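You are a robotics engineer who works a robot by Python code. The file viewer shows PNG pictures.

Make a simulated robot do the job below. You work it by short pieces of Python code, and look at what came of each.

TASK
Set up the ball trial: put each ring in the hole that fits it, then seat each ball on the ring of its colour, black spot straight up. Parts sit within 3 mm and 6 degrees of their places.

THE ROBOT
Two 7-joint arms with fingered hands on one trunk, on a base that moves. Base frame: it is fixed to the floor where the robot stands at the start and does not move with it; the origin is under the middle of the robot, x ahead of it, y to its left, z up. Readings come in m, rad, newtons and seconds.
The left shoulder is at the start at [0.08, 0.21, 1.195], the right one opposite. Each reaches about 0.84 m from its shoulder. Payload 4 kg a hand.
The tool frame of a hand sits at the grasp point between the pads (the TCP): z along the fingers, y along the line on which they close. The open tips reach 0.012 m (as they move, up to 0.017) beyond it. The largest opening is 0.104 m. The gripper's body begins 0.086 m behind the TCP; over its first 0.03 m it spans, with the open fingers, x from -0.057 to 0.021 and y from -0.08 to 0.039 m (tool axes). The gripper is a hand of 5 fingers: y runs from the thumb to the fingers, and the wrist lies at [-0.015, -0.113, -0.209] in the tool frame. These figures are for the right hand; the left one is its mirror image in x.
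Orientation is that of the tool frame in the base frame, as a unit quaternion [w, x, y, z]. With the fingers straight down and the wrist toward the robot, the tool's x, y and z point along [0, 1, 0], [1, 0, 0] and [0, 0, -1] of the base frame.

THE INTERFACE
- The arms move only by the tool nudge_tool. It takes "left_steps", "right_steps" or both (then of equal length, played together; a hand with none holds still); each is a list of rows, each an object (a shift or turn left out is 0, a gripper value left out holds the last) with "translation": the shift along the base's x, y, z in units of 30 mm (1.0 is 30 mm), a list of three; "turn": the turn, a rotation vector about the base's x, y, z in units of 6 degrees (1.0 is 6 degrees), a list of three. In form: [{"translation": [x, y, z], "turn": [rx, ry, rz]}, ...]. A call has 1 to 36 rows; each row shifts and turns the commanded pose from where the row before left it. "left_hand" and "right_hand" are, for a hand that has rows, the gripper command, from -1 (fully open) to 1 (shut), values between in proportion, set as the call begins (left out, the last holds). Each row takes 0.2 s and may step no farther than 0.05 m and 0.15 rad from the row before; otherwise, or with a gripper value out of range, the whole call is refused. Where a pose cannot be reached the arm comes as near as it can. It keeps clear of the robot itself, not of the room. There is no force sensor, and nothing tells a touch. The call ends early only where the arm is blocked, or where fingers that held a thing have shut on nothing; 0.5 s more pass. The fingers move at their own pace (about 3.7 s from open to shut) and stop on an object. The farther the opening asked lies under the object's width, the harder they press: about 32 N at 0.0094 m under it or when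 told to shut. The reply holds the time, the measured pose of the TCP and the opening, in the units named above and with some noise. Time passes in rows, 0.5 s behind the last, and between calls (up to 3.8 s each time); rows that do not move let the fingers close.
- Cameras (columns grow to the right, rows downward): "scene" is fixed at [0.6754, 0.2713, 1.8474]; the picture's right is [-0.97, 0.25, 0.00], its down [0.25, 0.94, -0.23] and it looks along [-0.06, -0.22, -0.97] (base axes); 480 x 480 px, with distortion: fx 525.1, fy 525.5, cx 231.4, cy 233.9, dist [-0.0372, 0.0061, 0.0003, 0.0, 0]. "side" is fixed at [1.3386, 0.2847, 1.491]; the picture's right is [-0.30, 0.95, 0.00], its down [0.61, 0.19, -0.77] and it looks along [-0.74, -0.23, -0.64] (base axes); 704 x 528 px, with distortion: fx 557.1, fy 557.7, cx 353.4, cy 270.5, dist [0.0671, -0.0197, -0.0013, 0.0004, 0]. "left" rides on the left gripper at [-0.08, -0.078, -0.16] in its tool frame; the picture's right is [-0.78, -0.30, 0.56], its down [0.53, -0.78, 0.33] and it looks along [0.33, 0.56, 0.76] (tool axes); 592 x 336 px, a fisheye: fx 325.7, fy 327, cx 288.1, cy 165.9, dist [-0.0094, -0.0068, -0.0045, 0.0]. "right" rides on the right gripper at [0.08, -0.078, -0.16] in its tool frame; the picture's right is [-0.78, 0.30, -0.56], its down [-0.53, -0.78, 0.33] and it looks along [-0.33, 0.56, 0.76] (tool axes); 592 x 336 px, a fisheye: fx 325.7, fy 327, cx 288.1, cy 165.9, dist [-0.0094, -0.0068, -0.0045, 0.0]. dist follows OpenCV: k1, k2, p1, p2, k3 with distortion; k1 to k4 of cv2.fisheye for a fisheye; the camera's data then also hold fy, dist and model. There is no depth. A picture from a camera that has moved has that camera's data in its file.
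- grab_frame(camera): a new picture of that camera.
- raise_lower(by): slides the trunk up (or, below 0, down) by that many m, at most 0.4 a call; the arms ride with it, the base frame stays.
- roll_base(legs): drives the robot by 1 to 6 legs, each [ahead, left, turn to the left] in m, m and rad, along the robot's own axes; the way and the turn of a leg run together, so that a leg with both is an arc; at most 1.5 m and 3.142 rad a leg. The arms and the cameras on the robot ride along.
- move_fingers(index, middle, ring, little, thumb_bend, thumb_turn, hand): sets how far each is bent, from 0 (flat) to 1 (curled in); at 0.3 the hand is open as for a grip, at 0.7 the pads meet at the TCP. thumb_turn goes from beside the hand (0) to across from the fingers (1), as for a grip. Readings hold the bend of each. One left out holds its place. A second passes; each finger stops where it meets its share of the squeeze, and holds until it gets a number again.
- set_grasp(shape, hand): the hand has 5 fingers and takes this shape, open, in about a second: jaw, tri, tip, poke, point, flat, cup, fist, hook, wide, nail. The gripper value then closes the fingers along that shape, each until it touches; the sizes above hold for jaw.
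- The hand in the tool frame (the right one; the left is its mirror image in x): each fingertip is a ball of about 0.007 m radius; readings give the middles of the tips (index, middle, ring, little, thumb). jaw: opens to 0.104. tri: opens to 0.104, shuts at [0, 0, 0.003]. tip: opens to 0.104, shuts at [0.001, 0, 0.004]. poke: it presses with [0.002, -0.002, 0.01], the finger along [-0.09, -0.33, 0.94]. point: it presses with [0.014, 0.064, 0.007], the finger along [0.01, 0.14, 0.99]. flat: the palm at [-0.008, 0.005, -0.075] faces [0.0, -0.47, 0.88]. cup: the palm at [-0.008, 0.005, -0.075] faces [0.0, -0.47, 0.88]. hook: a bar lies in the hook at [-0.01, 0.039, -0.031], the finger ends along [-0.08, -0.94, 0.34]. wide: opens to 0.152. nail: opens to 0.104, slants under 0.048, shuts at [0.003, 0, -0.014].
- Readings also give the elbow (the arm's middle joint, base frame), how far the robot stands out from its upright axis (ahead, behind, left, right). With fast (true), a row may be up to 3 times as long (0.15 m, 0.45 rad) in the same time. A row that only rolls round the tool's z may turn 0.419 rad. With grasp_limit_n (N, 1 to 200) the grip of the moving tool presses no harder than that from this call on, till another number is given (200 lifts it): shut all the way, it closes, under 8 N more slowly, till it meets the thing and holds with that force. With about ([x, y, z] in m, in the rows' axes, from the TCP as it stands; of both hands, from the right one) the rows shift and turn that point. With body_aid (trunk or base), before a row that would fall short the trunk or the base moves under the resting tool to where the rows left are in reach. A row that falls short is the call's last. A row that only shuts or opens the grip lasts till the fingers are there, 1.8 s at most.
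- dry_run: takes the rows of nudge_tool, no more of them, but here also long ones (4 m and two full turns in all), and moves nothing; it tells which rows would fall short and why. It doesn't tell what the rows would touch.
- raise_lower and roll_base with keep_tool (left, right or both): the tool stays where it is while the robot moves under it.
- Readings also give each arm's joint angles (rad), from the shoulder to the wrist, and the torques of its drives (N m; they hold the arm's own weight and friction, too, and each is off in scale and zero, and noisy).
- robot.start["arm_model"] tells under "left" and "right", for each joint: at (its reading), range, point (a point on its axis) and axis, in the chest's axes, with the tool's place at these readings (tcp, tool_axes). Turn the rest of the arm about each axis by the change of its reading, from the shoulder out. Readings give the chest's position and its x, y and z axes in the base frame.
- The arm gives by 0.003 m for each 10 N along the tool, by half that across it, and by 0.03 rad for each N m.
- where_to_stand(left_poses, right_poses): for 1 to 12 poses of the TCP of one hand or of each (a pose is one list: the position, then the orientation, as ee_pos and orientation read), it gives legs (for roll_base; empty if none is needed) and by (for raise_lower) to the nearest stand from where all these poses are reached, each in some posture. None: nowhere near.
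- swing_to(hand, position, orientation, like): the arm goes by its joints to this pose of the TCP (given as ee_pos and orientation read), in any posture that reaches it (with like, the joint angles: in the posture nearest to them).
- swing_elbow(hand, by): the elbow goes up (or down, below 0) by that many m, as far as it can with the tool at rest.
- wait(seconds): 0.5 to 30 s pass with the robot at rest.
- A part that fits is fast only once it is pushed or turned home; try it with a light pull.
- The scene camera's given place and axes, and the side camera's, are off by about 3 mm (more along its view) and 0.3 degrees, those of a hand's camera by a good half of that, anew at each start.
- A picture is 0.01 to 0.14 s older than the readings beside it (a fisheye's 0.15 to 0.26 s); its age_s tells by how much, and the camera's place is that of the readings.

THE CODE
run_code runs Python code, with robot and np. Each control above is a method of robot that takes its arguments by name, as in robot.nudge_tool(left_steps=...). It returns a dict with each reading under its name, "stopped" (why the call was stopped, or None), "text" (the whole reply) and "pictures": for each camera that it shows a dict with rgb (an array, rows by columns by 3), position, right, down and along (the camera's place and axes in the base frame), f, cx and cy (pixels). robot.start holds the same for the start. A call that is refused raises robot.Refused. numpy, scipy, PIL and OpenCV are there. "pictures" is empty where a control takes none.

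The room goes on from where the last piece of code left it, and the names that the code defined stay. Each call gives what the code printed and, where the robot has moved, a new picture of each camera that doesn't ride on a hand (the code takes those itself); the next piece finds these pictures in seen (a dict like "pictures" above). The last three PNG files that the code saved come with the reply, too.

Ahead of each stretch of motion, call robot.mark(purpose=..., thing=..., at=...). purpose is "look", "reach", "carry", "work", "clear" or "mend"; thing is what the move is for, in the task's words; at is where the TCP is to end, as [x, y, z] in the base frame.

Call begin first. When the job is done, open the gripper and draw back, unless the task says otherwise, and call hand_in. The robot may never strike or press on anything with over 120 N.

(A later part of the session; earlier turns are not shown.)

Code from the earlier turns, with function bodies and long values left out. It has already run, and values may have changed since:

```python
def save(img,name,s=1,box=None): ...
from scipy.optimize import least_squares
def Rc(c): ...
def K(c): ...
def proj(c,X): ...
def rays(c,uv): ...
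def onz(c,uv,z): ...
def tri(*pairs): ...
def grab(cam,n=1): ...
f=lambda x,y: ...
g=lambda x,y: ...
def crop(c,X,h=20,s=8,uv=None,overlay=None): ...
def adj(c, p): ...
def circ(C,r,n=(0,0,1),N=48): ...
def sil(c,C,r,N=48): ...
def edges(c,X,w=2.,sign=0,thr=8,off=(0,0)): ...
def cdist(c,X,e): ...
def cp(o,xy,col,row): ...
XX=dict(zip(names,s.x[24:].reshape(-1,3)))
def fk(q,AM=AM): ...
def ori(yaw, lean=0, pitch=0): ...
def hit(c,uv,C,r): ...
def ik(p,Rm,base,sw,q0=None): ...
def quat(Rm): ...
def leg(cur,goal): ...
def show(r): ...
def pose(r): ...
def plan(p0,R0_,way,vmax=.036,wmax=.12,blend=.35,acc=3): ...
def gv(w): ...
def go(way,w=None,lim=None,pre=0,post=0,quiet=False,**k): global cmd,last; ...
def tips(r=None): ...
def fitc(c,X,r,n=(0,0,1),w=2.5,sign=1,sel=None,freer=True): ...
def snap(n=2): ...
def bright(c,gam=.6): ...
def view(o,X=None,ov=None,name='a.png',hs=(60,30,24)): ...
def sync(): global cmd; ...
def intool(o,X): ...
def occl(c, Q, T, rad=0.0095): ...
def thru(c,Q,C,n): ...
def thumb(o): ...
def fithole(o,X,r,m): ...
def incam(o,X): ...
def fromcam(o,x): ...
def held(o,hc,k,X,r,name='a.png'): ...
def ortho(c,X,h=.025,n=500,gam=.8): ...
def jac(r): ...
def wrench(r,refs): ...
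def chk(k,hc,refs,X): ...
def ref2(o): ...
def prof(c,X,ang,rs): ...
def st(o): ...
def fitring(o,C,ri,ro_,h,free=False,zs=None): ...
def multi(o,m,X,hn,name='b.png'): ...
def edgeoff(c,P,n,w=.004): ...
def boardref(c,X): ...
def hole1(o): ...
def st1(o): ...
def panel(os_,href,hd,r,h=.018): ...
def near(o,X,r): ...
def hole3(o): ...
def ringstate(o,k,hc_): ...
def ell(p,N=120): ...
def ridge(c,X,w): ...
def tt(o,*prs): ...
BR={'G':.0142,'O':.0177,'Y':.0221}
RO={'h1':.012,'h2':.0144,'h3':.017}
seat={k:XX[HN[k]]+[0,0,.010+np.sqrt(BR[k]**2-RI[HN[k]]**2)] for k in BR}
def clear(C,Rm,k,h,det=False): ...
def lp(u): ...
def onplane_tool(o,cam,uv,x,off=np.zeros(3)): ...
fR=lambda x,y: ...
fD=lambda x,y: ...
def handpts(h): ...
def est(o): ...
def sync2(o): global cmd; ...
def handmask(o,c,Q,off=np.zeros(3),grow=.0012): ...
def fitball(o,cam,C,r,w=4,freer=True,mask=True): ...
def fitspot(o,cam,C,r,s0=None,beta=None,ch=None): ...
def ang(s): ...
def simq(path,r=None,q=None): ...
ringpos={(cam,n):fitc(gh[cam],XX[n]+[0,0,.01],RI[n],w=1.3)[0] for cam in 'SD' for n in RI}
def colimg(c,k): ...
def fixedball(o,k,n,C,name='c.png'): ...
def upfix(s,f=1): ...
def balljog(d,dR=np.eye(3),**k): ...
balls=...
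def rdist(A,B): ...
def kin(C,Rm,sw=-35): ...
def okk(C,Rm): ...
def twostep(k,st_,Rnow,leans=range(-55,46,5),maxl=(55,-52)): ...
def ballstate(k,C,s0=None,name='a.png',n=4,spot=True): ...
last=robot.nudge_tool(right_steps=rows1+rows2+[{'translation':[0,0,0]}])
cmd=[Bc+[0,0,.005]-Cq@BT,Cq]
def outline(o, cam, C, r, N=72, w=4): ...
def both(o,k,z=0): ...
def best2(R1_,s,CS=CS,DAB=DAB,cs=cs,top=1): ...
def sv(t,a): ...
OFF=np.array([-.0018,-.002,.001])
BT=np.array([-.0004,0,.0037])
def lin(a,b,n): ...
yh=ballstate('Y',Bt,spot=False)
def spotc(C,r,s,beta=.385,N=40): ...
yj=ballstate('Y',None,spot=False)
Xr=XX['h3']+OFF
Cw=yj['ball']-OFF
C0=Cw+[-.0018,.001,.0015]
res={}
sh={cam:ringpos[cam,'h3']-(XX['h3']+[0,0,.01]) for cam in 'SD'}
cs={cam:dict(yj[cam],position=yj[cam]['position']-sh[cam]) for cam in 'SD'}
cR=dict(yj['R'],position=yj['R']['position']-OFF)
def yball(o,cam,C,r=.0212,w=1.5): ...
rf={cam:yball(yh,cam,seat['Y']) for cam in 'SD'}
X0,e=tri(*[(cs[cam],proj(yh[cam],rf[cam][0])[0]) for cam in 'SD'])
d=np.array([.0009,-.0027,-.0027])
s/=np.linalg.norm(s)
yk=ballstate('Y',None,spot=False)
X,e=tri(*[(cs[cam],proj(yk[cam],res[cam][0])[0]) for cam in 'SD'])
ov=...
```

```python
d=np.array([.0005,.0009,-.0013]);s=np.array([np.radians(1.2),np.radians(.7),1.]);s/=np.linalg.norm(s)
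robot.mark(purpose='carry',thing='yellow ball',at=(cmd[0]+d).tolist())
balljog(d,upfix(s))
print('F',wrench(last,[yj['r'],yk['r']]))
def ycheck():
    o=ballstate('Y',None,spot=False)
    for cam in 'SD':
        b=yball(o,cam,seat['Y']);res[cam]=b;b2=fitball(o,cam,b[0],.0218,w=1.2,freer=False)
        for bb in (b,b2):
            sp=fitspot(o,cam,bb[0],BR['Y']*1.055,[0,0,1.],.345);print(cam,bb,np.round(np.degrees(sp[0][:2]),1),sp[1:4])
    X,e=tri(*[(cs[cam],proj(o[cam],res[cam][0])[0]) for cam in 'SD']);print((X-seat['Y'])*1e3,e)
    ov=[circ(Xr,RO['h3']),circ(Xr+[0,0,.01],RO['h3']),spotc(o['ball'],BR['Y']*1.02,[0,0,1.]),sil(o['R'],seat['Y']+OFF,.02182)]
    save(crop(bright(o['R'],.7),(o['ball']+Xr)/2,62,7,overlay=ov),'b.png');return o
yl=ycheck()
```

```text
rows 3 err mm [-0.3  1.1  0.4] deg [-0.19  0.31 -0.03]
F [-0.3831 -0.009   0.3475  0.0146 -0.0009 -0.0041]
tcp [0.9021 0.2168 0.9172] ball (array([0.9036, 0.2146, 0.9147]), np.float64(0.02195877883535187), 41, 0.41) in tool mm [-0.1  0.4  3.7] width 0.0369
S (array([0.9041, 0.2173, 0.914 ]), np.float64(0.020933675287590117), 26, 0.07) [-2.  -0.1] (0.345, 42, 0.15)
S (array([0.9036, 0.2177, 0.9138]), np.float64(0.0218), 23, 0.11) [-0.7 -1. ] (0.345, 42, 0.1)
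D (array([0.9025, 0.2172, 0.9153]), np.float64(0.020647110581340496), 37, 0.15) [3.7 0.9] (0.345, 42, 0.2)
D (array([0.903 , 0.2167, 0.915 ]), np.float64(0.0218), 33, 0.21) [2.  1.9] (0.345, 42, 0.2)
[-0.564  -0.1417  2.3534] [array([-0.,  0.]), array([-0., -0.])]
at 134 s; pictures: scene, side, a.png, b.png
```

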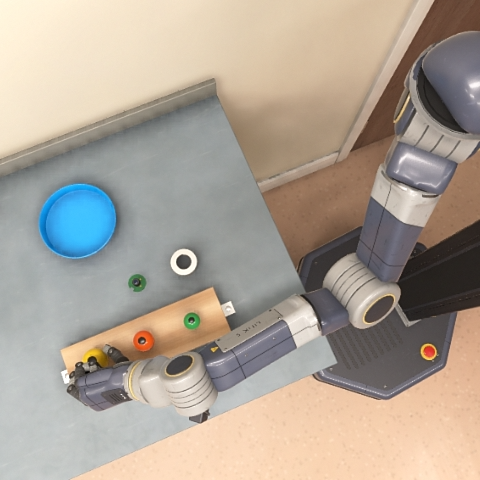

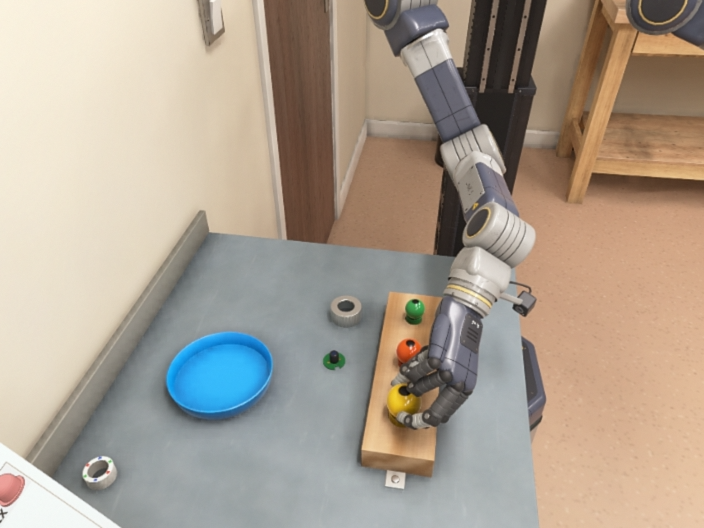

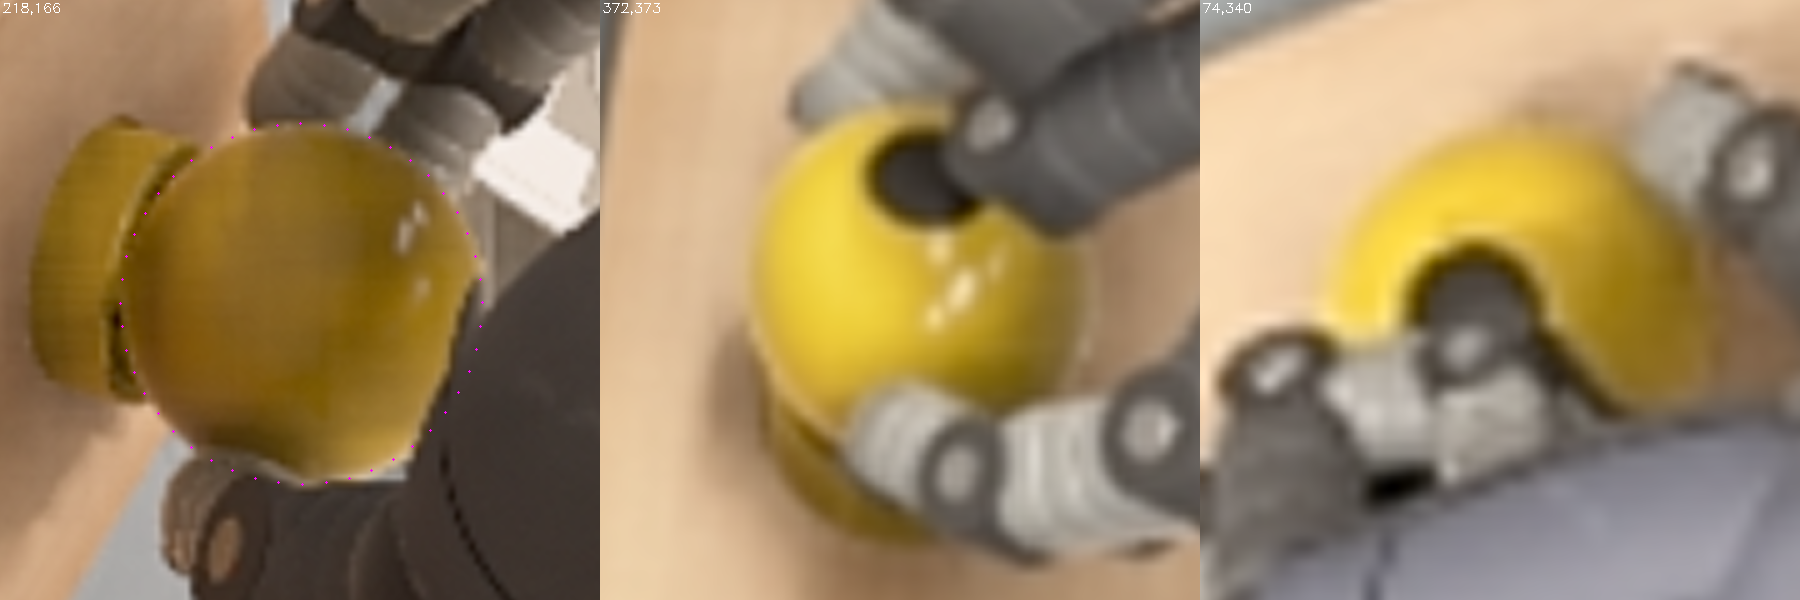

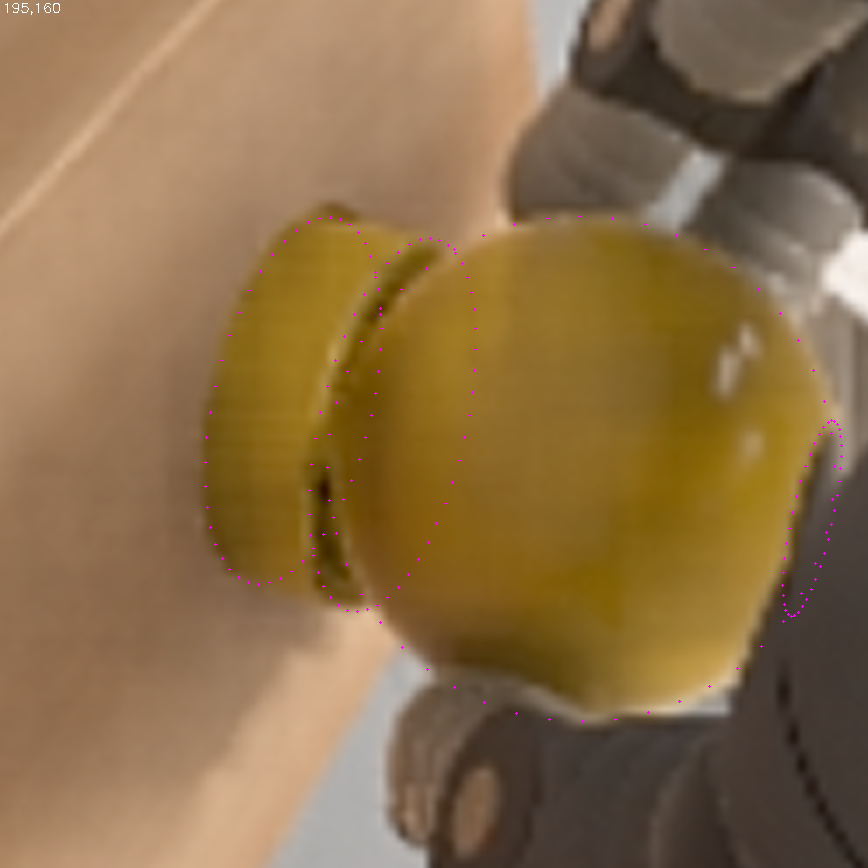

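```python
robot.mark(purpose='clear',thing='yellow ball',at=cmd[0].tolist())
go([],w=.062,post=2,quiet=True)
ym=ycheck()
```

```text
rows 2 err mm [-0.3  1.1  0.6] deg [-0.19  0.31 -0.03]
tcp [0.9021 0.2168 0.9174] ball (array([0.9033, 0.2148, 0.9136]), np.float64(0.021759981406292206), 57, 0.25) in tool mm [1.  0.2 4.3] width 0.0631
S (array([0.9044, 0.2172, 0.9141]), np.float64(0.021097630088592334), 34, 0.1) [-0.7 -2.5] (0.345, 40, 0.09)
S (array([0.904 , 0.2175, 0.914 ]), np.float64(0.0218), 35, 0.21) [ 0.4 -3.3] (0.345, 40, 0.08)
D (array([0.9037, 0.2168, 0.9145]), np.float64(0.020502275211577964), 45, 0.11) [ 4.6 -1.6] (0.345, 45, 0.21)
D (array([0.904 , 0.2162, 0.9144]), np.float64(0.0218), 46, 0.28) [ 3.7 -0.2] (0.345, 45, 0.2)
[ 0.1689 -0.4653  0.9983] [array([-0. , -0.1]), array([ 0.1, -0. ])]
at 136 s; pictures: scene, side, a.png, b.png
```

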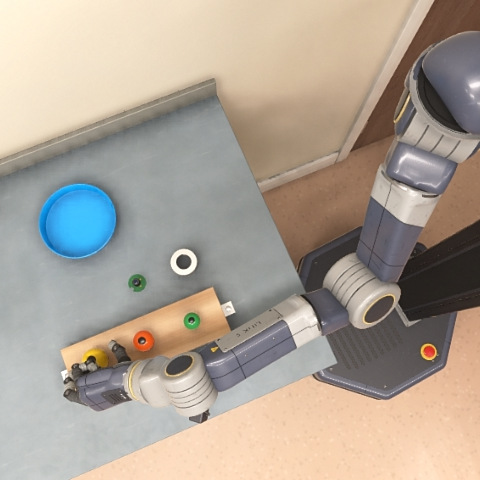

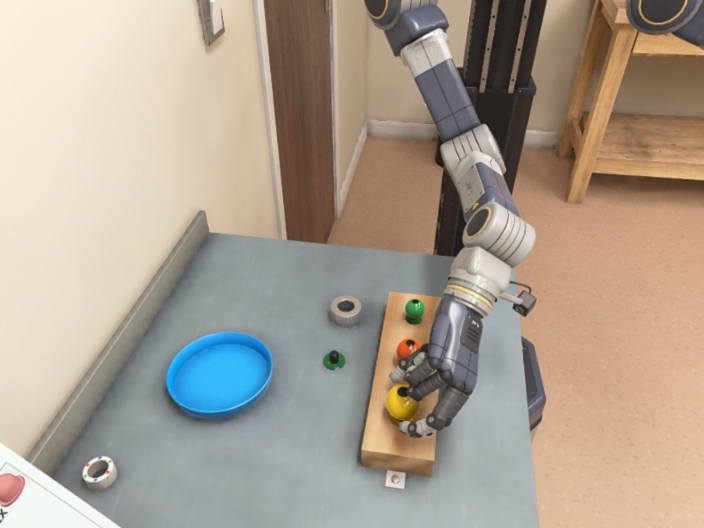

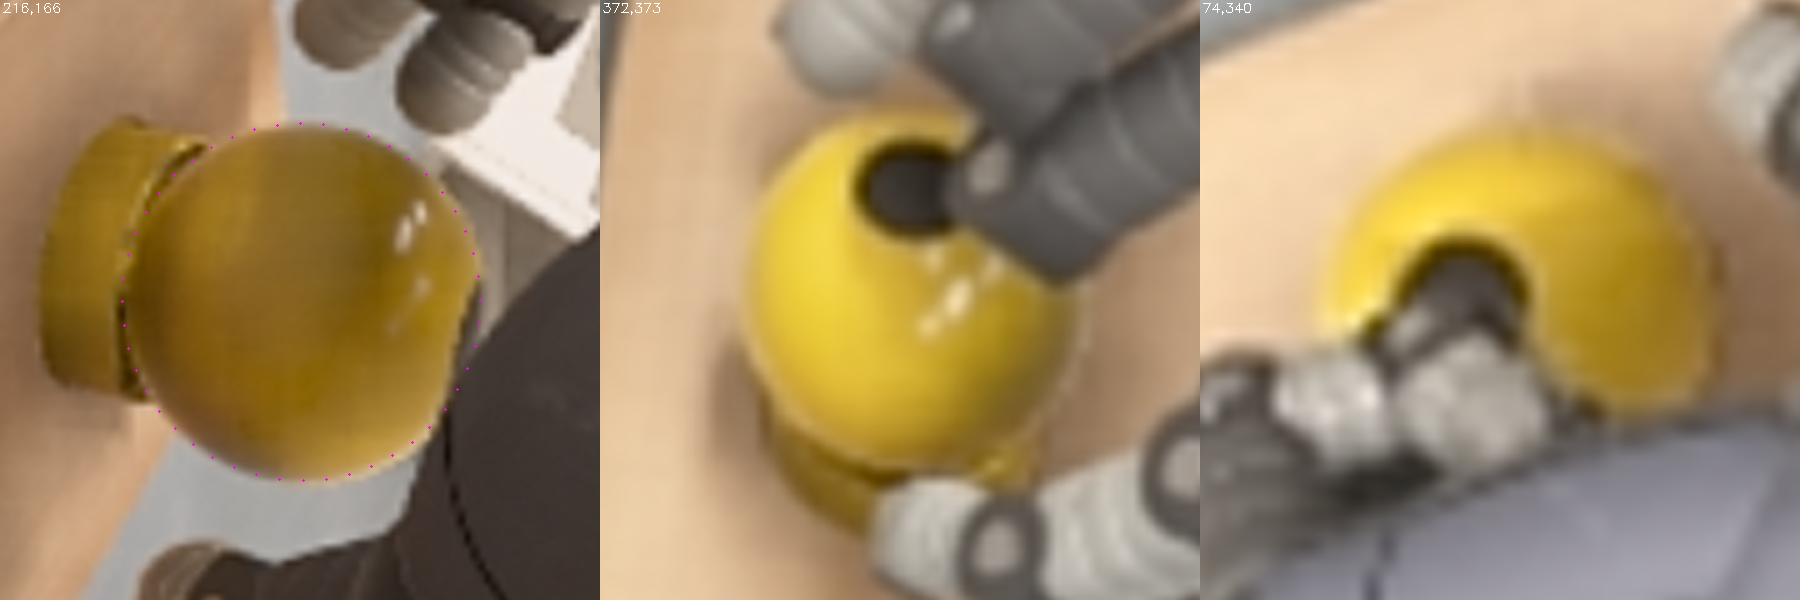

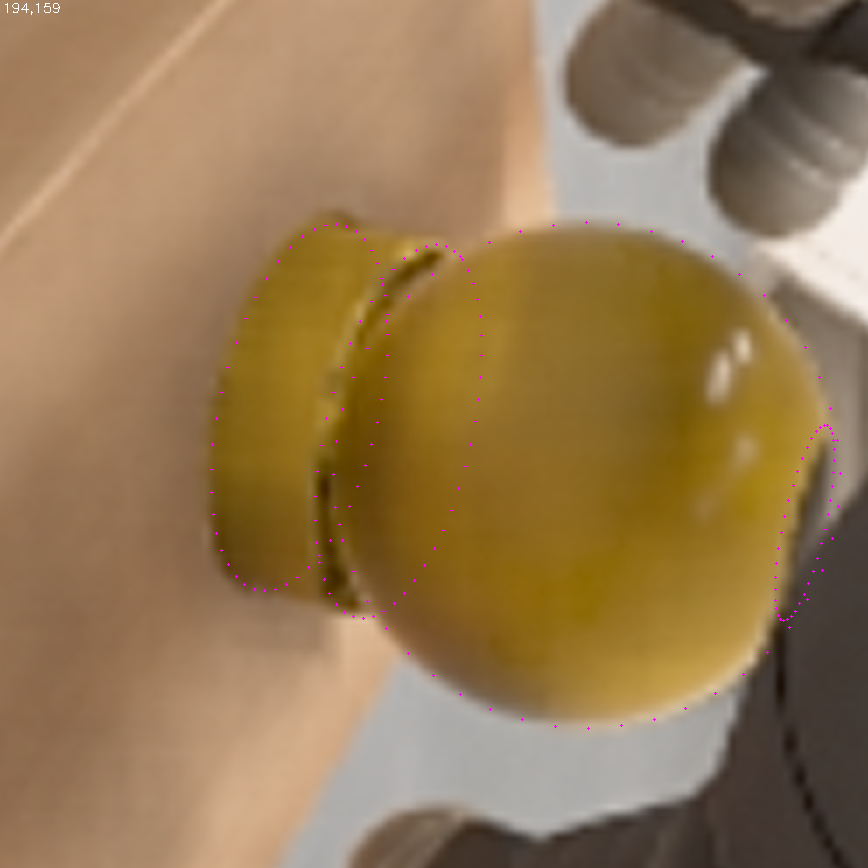

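```python
balls['Y']=seat['Y'].copy()
R1=cmd[1];p1=cmd[0]-R1[:,2]*.035+[0,0,.03];Rf=ori(15,0,0);pf=np.array([.83,.12,1.05])
way=[(p1,ori(27,40,3)),(np.array([.875,.21,1.02]),ori(23,25,2)),(pf,Rf)]
rows,path=plan(cmd[0],cmd[1],way,vmax=.025);print(len(rows),robot.dry_run(right_steps=rows)['text'][:30])
for i,(p,R_) in enumerate(path):
    h=min(.0385+.005*(i+2),.059);print(np.round(p,3),round(h,3),clear(p+R_@BT-OFF,R_,'none',h,True)[:3],clear(p+R_@BT-OFF,R_,'none',.0385,True)[0])
P,r_,g_=handpts(.059);W=pf+P@Rf.T
for cam in 'SD':
    c=ym[cam]['position']
    for k in balls:
        v=balls[k]-c;v/=np.linalg.norm(v);print(cam,k,round(float((np.linalg.norm(np.cross(W-c,v),axis=1)-r_).min()-BR[k]),3),end='; ')
print();print(np.round(simq(path)[-1],2))
```

```text
12 every row is in reach
right fi
[0.902 0.218 0.921] 0.049 [(13.8, 'O', 7), (17.0, 'board', 0), (18.2, 'Y', 6)] (8.2, 'Y', 6)
[0.899 0.222 0.932] 0.053 [(17.7, 'O', 6), (25.7, 'Y', 6), (27.8, 'board', 0)] (11.5, 'Y', 6)
[0.896 0.23  0.951] 0.058 [(24.9, 'O', 6), (38.0, 'Y', 0), (45.8, 'board', 0)] (21.8, 'Y', 0)
[0.891 0.234 0.973] 0.059 [(41.7, 'O', 6), (48.8, 'Y', 0), (67.5, 'board', 0)] (36.2, 'Y', 0)
[0.884 0.225 0.994] 0.059 [(56.4, 'Y', 0), (59.1, 'O', 6), (85.6, 'h3', 0)] (48.1, 'Y', 0)
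[0.877 0.212 1.013] 0.059 [(66.9, 'Y', 0), (77.4, 'O', 6), (101.1, 'h3', 0)] (62.4, 'Y', 0)
[0.867 0.194 1.025] 0.059 [(74.5, 'Y', 0), (91.2, 'O', 6), (112.5, 'h3', 0)] (73.4, 'Y', 0)
[0.857 0.173 1.032] 0.059 [(82.7, 'Y', 0), (104.1, 'O', 6), (121.0, 'h3', 0)] (84.5, 'Y', 0)
[0.846 0.152 1.039] 0.059 [(95.6, 'Y', 0), (119.7, 'O', 6), (131.0, 'h3', 0)] (99.7, 'Y', 0)
[0.837 0.134 1.045] 0.059 [(109.2, 'Y', 0), (132.7, 'O', 0), (140.4, 'G', 6)] (114.6, 'Y', 0)
[0.832 0.124 1.049] 0.059 [(118.2, 'Y', 0), (137.3, 'O', 0), (145.9, 'G', 6)] (124.2, 'Y', 0)
[0.83 0.12 1.05] 0.059 [(121.4, 'Y', 0), (139.0, 'O', 0), (147.9, 'G', 6)] (127.5, 'Y', 0)
S G 0.001; S O 0.02; S Y 0.053; D G 0.051; D O 0.061; D Y 0.097; 
[-0.55  1.15  1.1   1.62 -0.64 -1.59 -0.79  0.52  0.25  1.12]
at 136 s; pictures: scene, side
```

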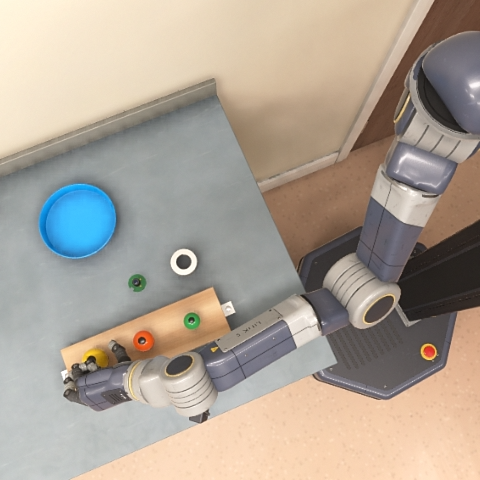

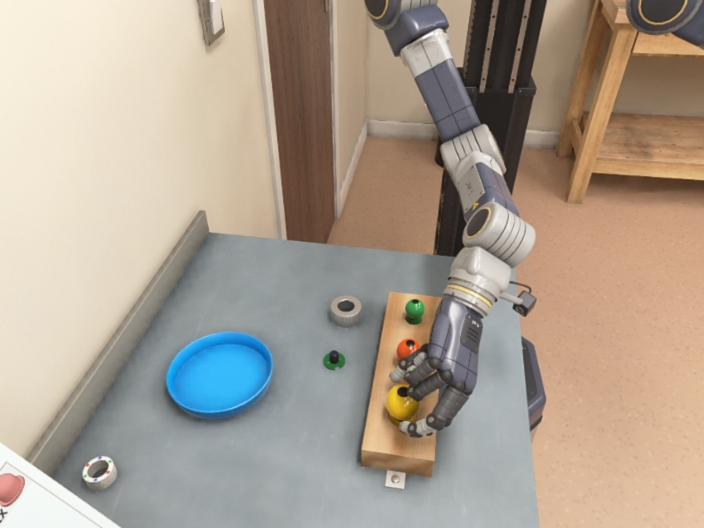

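```python
Rf=ori(18,0,-5);pf=np.array([.835,.115,1.04])
way=[(p1,ori(27,40,3)),(np.array([.875,.21,1.015]),ori(24,25,0)),(pf,Rf)]
rows,path=plan(cmd[0],cmd[1],way,vmax=.025);t=robot.dry_run(right_steps=rows)['text'];print(t[:30])
assert t.startswith('every row')
robot.mark(purpose='clear',thing='yellow ball',at=pf.tolist())
go(way,w=.104,vmax=.025,post=1,quiet=True)
fin=snap(6)
ims=[]
for k in 'GOY':
    row=[]
    for cam,h in (('S',15),('D',25),('R',30)):
        C=seat[k]+(OFF if cam=='R' else 0)
        u=proj(fin[cam],C)[0];H,W_=fin[cam]['rgb'].shape[:2]
        if not(30<u[0]<W_-30 and 30<u[1]<H-30): row.append(np.zeros((300,300,3),np.uint8));continue
        b=fitball(fin,cam,C,BR[k],w=2.5 if cam=='R' else 1.5);sp=fitspot(fin,cam,b[0],BR[k]*1.055,[0,0,1.])
        print(k,cam,np.round((b[0]-C)*1e3,1),round(b[1]*1e3,1),b[2:],'spot',np.round(np.degrees(sp[0][:2]),1),np.round(sp[1:4],2))
        row.append(crop(fin[cam],b[0],h,150//h,overlay=[sil(fin[cam],b[0],b[1]),spotc(b[0],BR[k]*1.055,[0,0,1.],.35)]))
    ims.append(np.hstack(row))
save(np.vstack(ims),'a.png');save(fin['R']['rgb'],'b.png')
```

```text
every row is in reach
right fi
rows 13 err mm [-0.4  1.5 -0.3] deg [ 0.03  0.08 -0.25]
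G S [-0.1 -0.3  0. ] 14.5 (72, 0.1) spot [-1.3 -0.8] [ 0.37 48.    0.1 ]
G D [-0.5 -0.1  0.5] 14.7 (69, 0.11) spot [-6.5 -1.8] [ 0.37 43.    0.15]
G R [-0.1  0.6  0.1] 14.6 (72, 0.1) spot [-1.7 -2.3] [ 0.37 48.    0.1 ]
O S [ 0.8 -0.7  0.2] 17.4 (67, 0.11) spot [-0.7  1.7] [ 0.35 48.    0.1 ]
O D [ 0.2 -1.  -0. ] 17.5 (64, 0.22) spot [0.5 2.7] [ 0.34 46.    0.08]
O R [ 0.2 -0.4  0. ] 17.8 (69, 0.11) spot [1.1 2.3] [ 0.36 48.    0.18]
Y S [-0.2 -0.1 -0. ] 21.9 (71, 0.15) spot [ 0.2 -2.6] [ 0.34 48.    0.1 ]
Y D [-0.4 -0.1  0.3] 22.0 (70, 0.11) spot [ 4.1 -2.4] [ 0.33 48.    0.1 ]
Y R [-1.  -0.2 -0.7] 21.5 (60, 0.25) spot [ 0.6 -2.6] [ 0.34 48.    0.11]
at 147 s; pictures: scene, side, a.png, b.png
```

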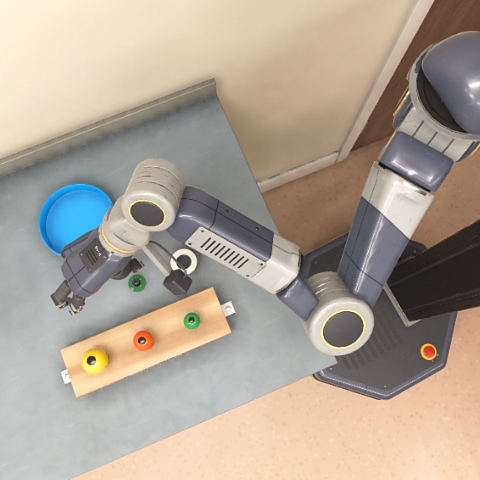

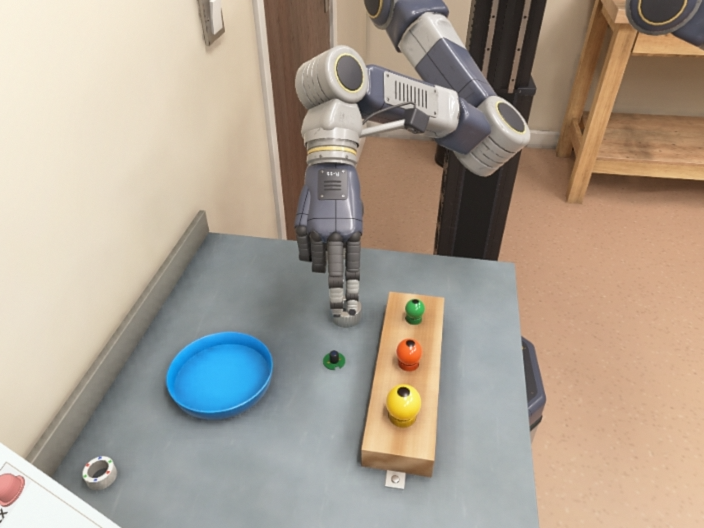

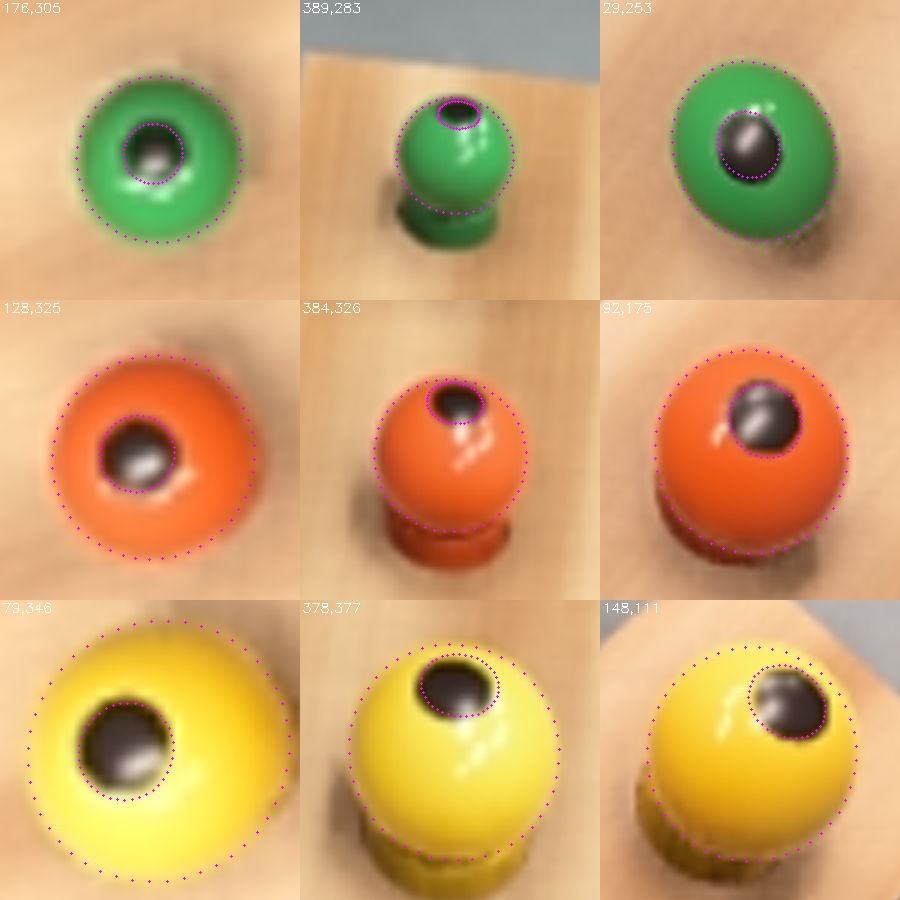

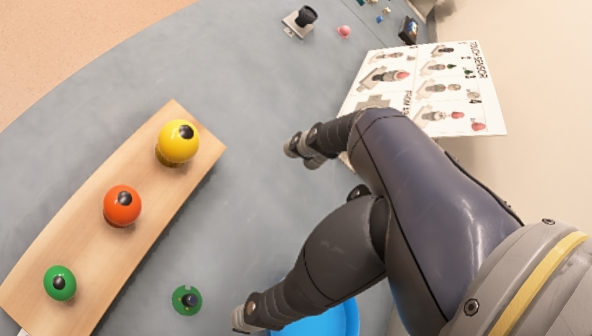

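```python
f2=snap(8)
for k in 'GOY':
    obs=[]
    for o in (fin,f2):
        for cam in 'SDR':
            C=seat[k]+(OFF if cam=='R' else 0);b=fitball(o,cam,C,BR[k],w=2.5 if cam=='R' else 1.5);sp=fitspot(o,cam,b[0],BR[k]*1.055,[0,0,1.])
            q=sp[4].mean(0);v=q-o[cam]['position'];dist=np.linalg.norm(v);v/=dist;obs.append((np.eye(3)-np.outer(v,v),q-b[0],o[cam]['f']/dist))
    A=np.vstack([w*P for P,d,w in obs]);y=np.concatenate([w*P@d for P,d,w in obs]);x=np.linalg.lstsq(A,y,rcond=None)[0]
    print(k,'spot from centre mm',np.round(x*1e3,2),'tilt,az',ang(x/np.linalg.norm(x)),'res px',np.round(np.abs(A@x-y).max(),2))
print(last['right_gripper_width'],pose(last)[0])
s0=robot.start['pictures']
save(np.vstack([np.hstack([s0['scene']['rgb'],s0['side']['rgb'][48:]]),np.hstack([f2['S']['rgb'],f2['D']['rgb'][48:]])]),'v.png')
```

```text
G spot from centre mm [-0.44 -0.49 14.79] tilt,az (2.6, -132.0) res px 0.21
O spot from centre mm [ 0.18  0.69 17.68] tilt,az (2.3, 75.5) res px 0.23
Y spot from centre mm [ 0.73 -0.95 21.06] tilt,az (3.2, -52.4) res px 0.23
0.0968 [0.8346 0.1165 1.0397]
at 161 s; pictures: v.png
```

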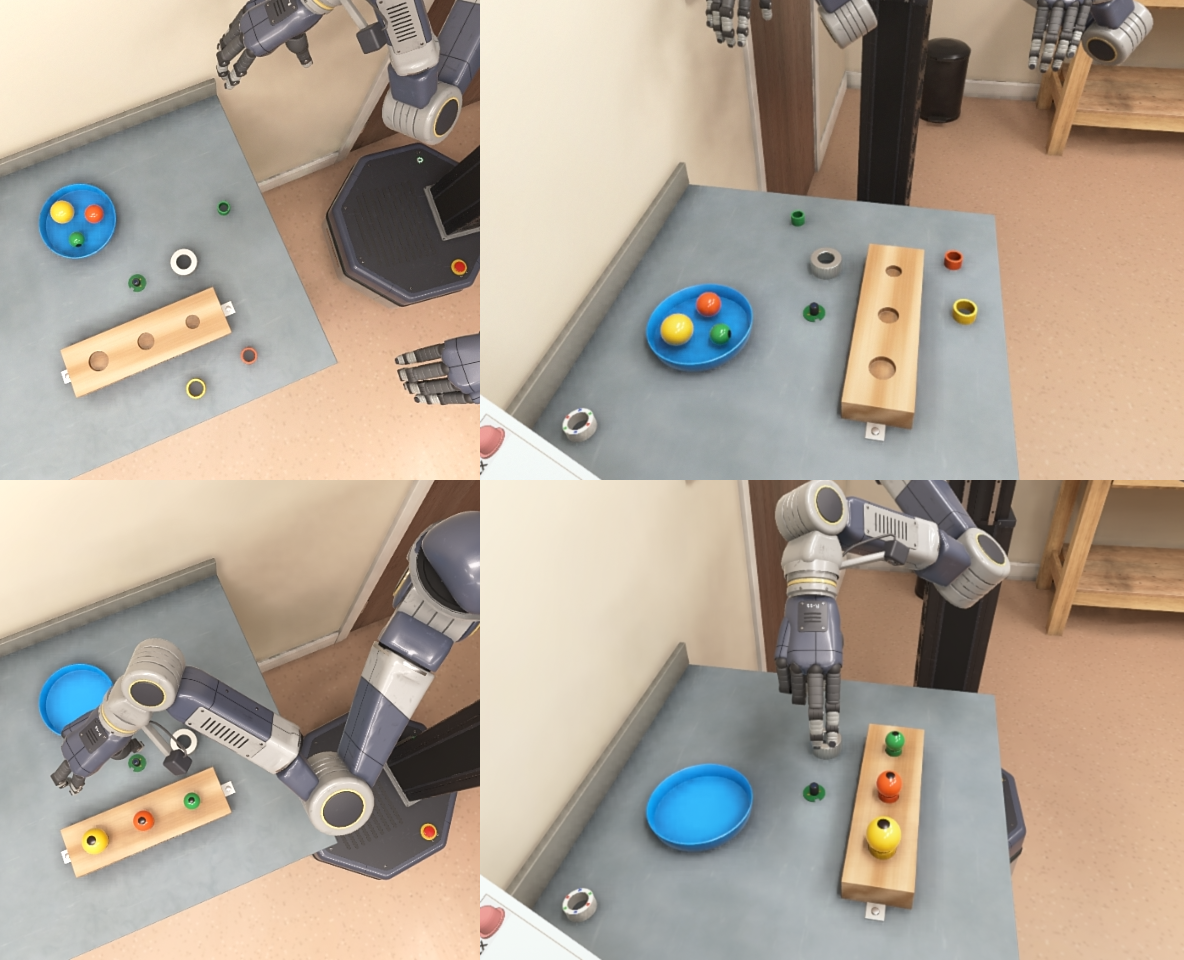

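Request:
hand_in()

```text
Handed in.
```

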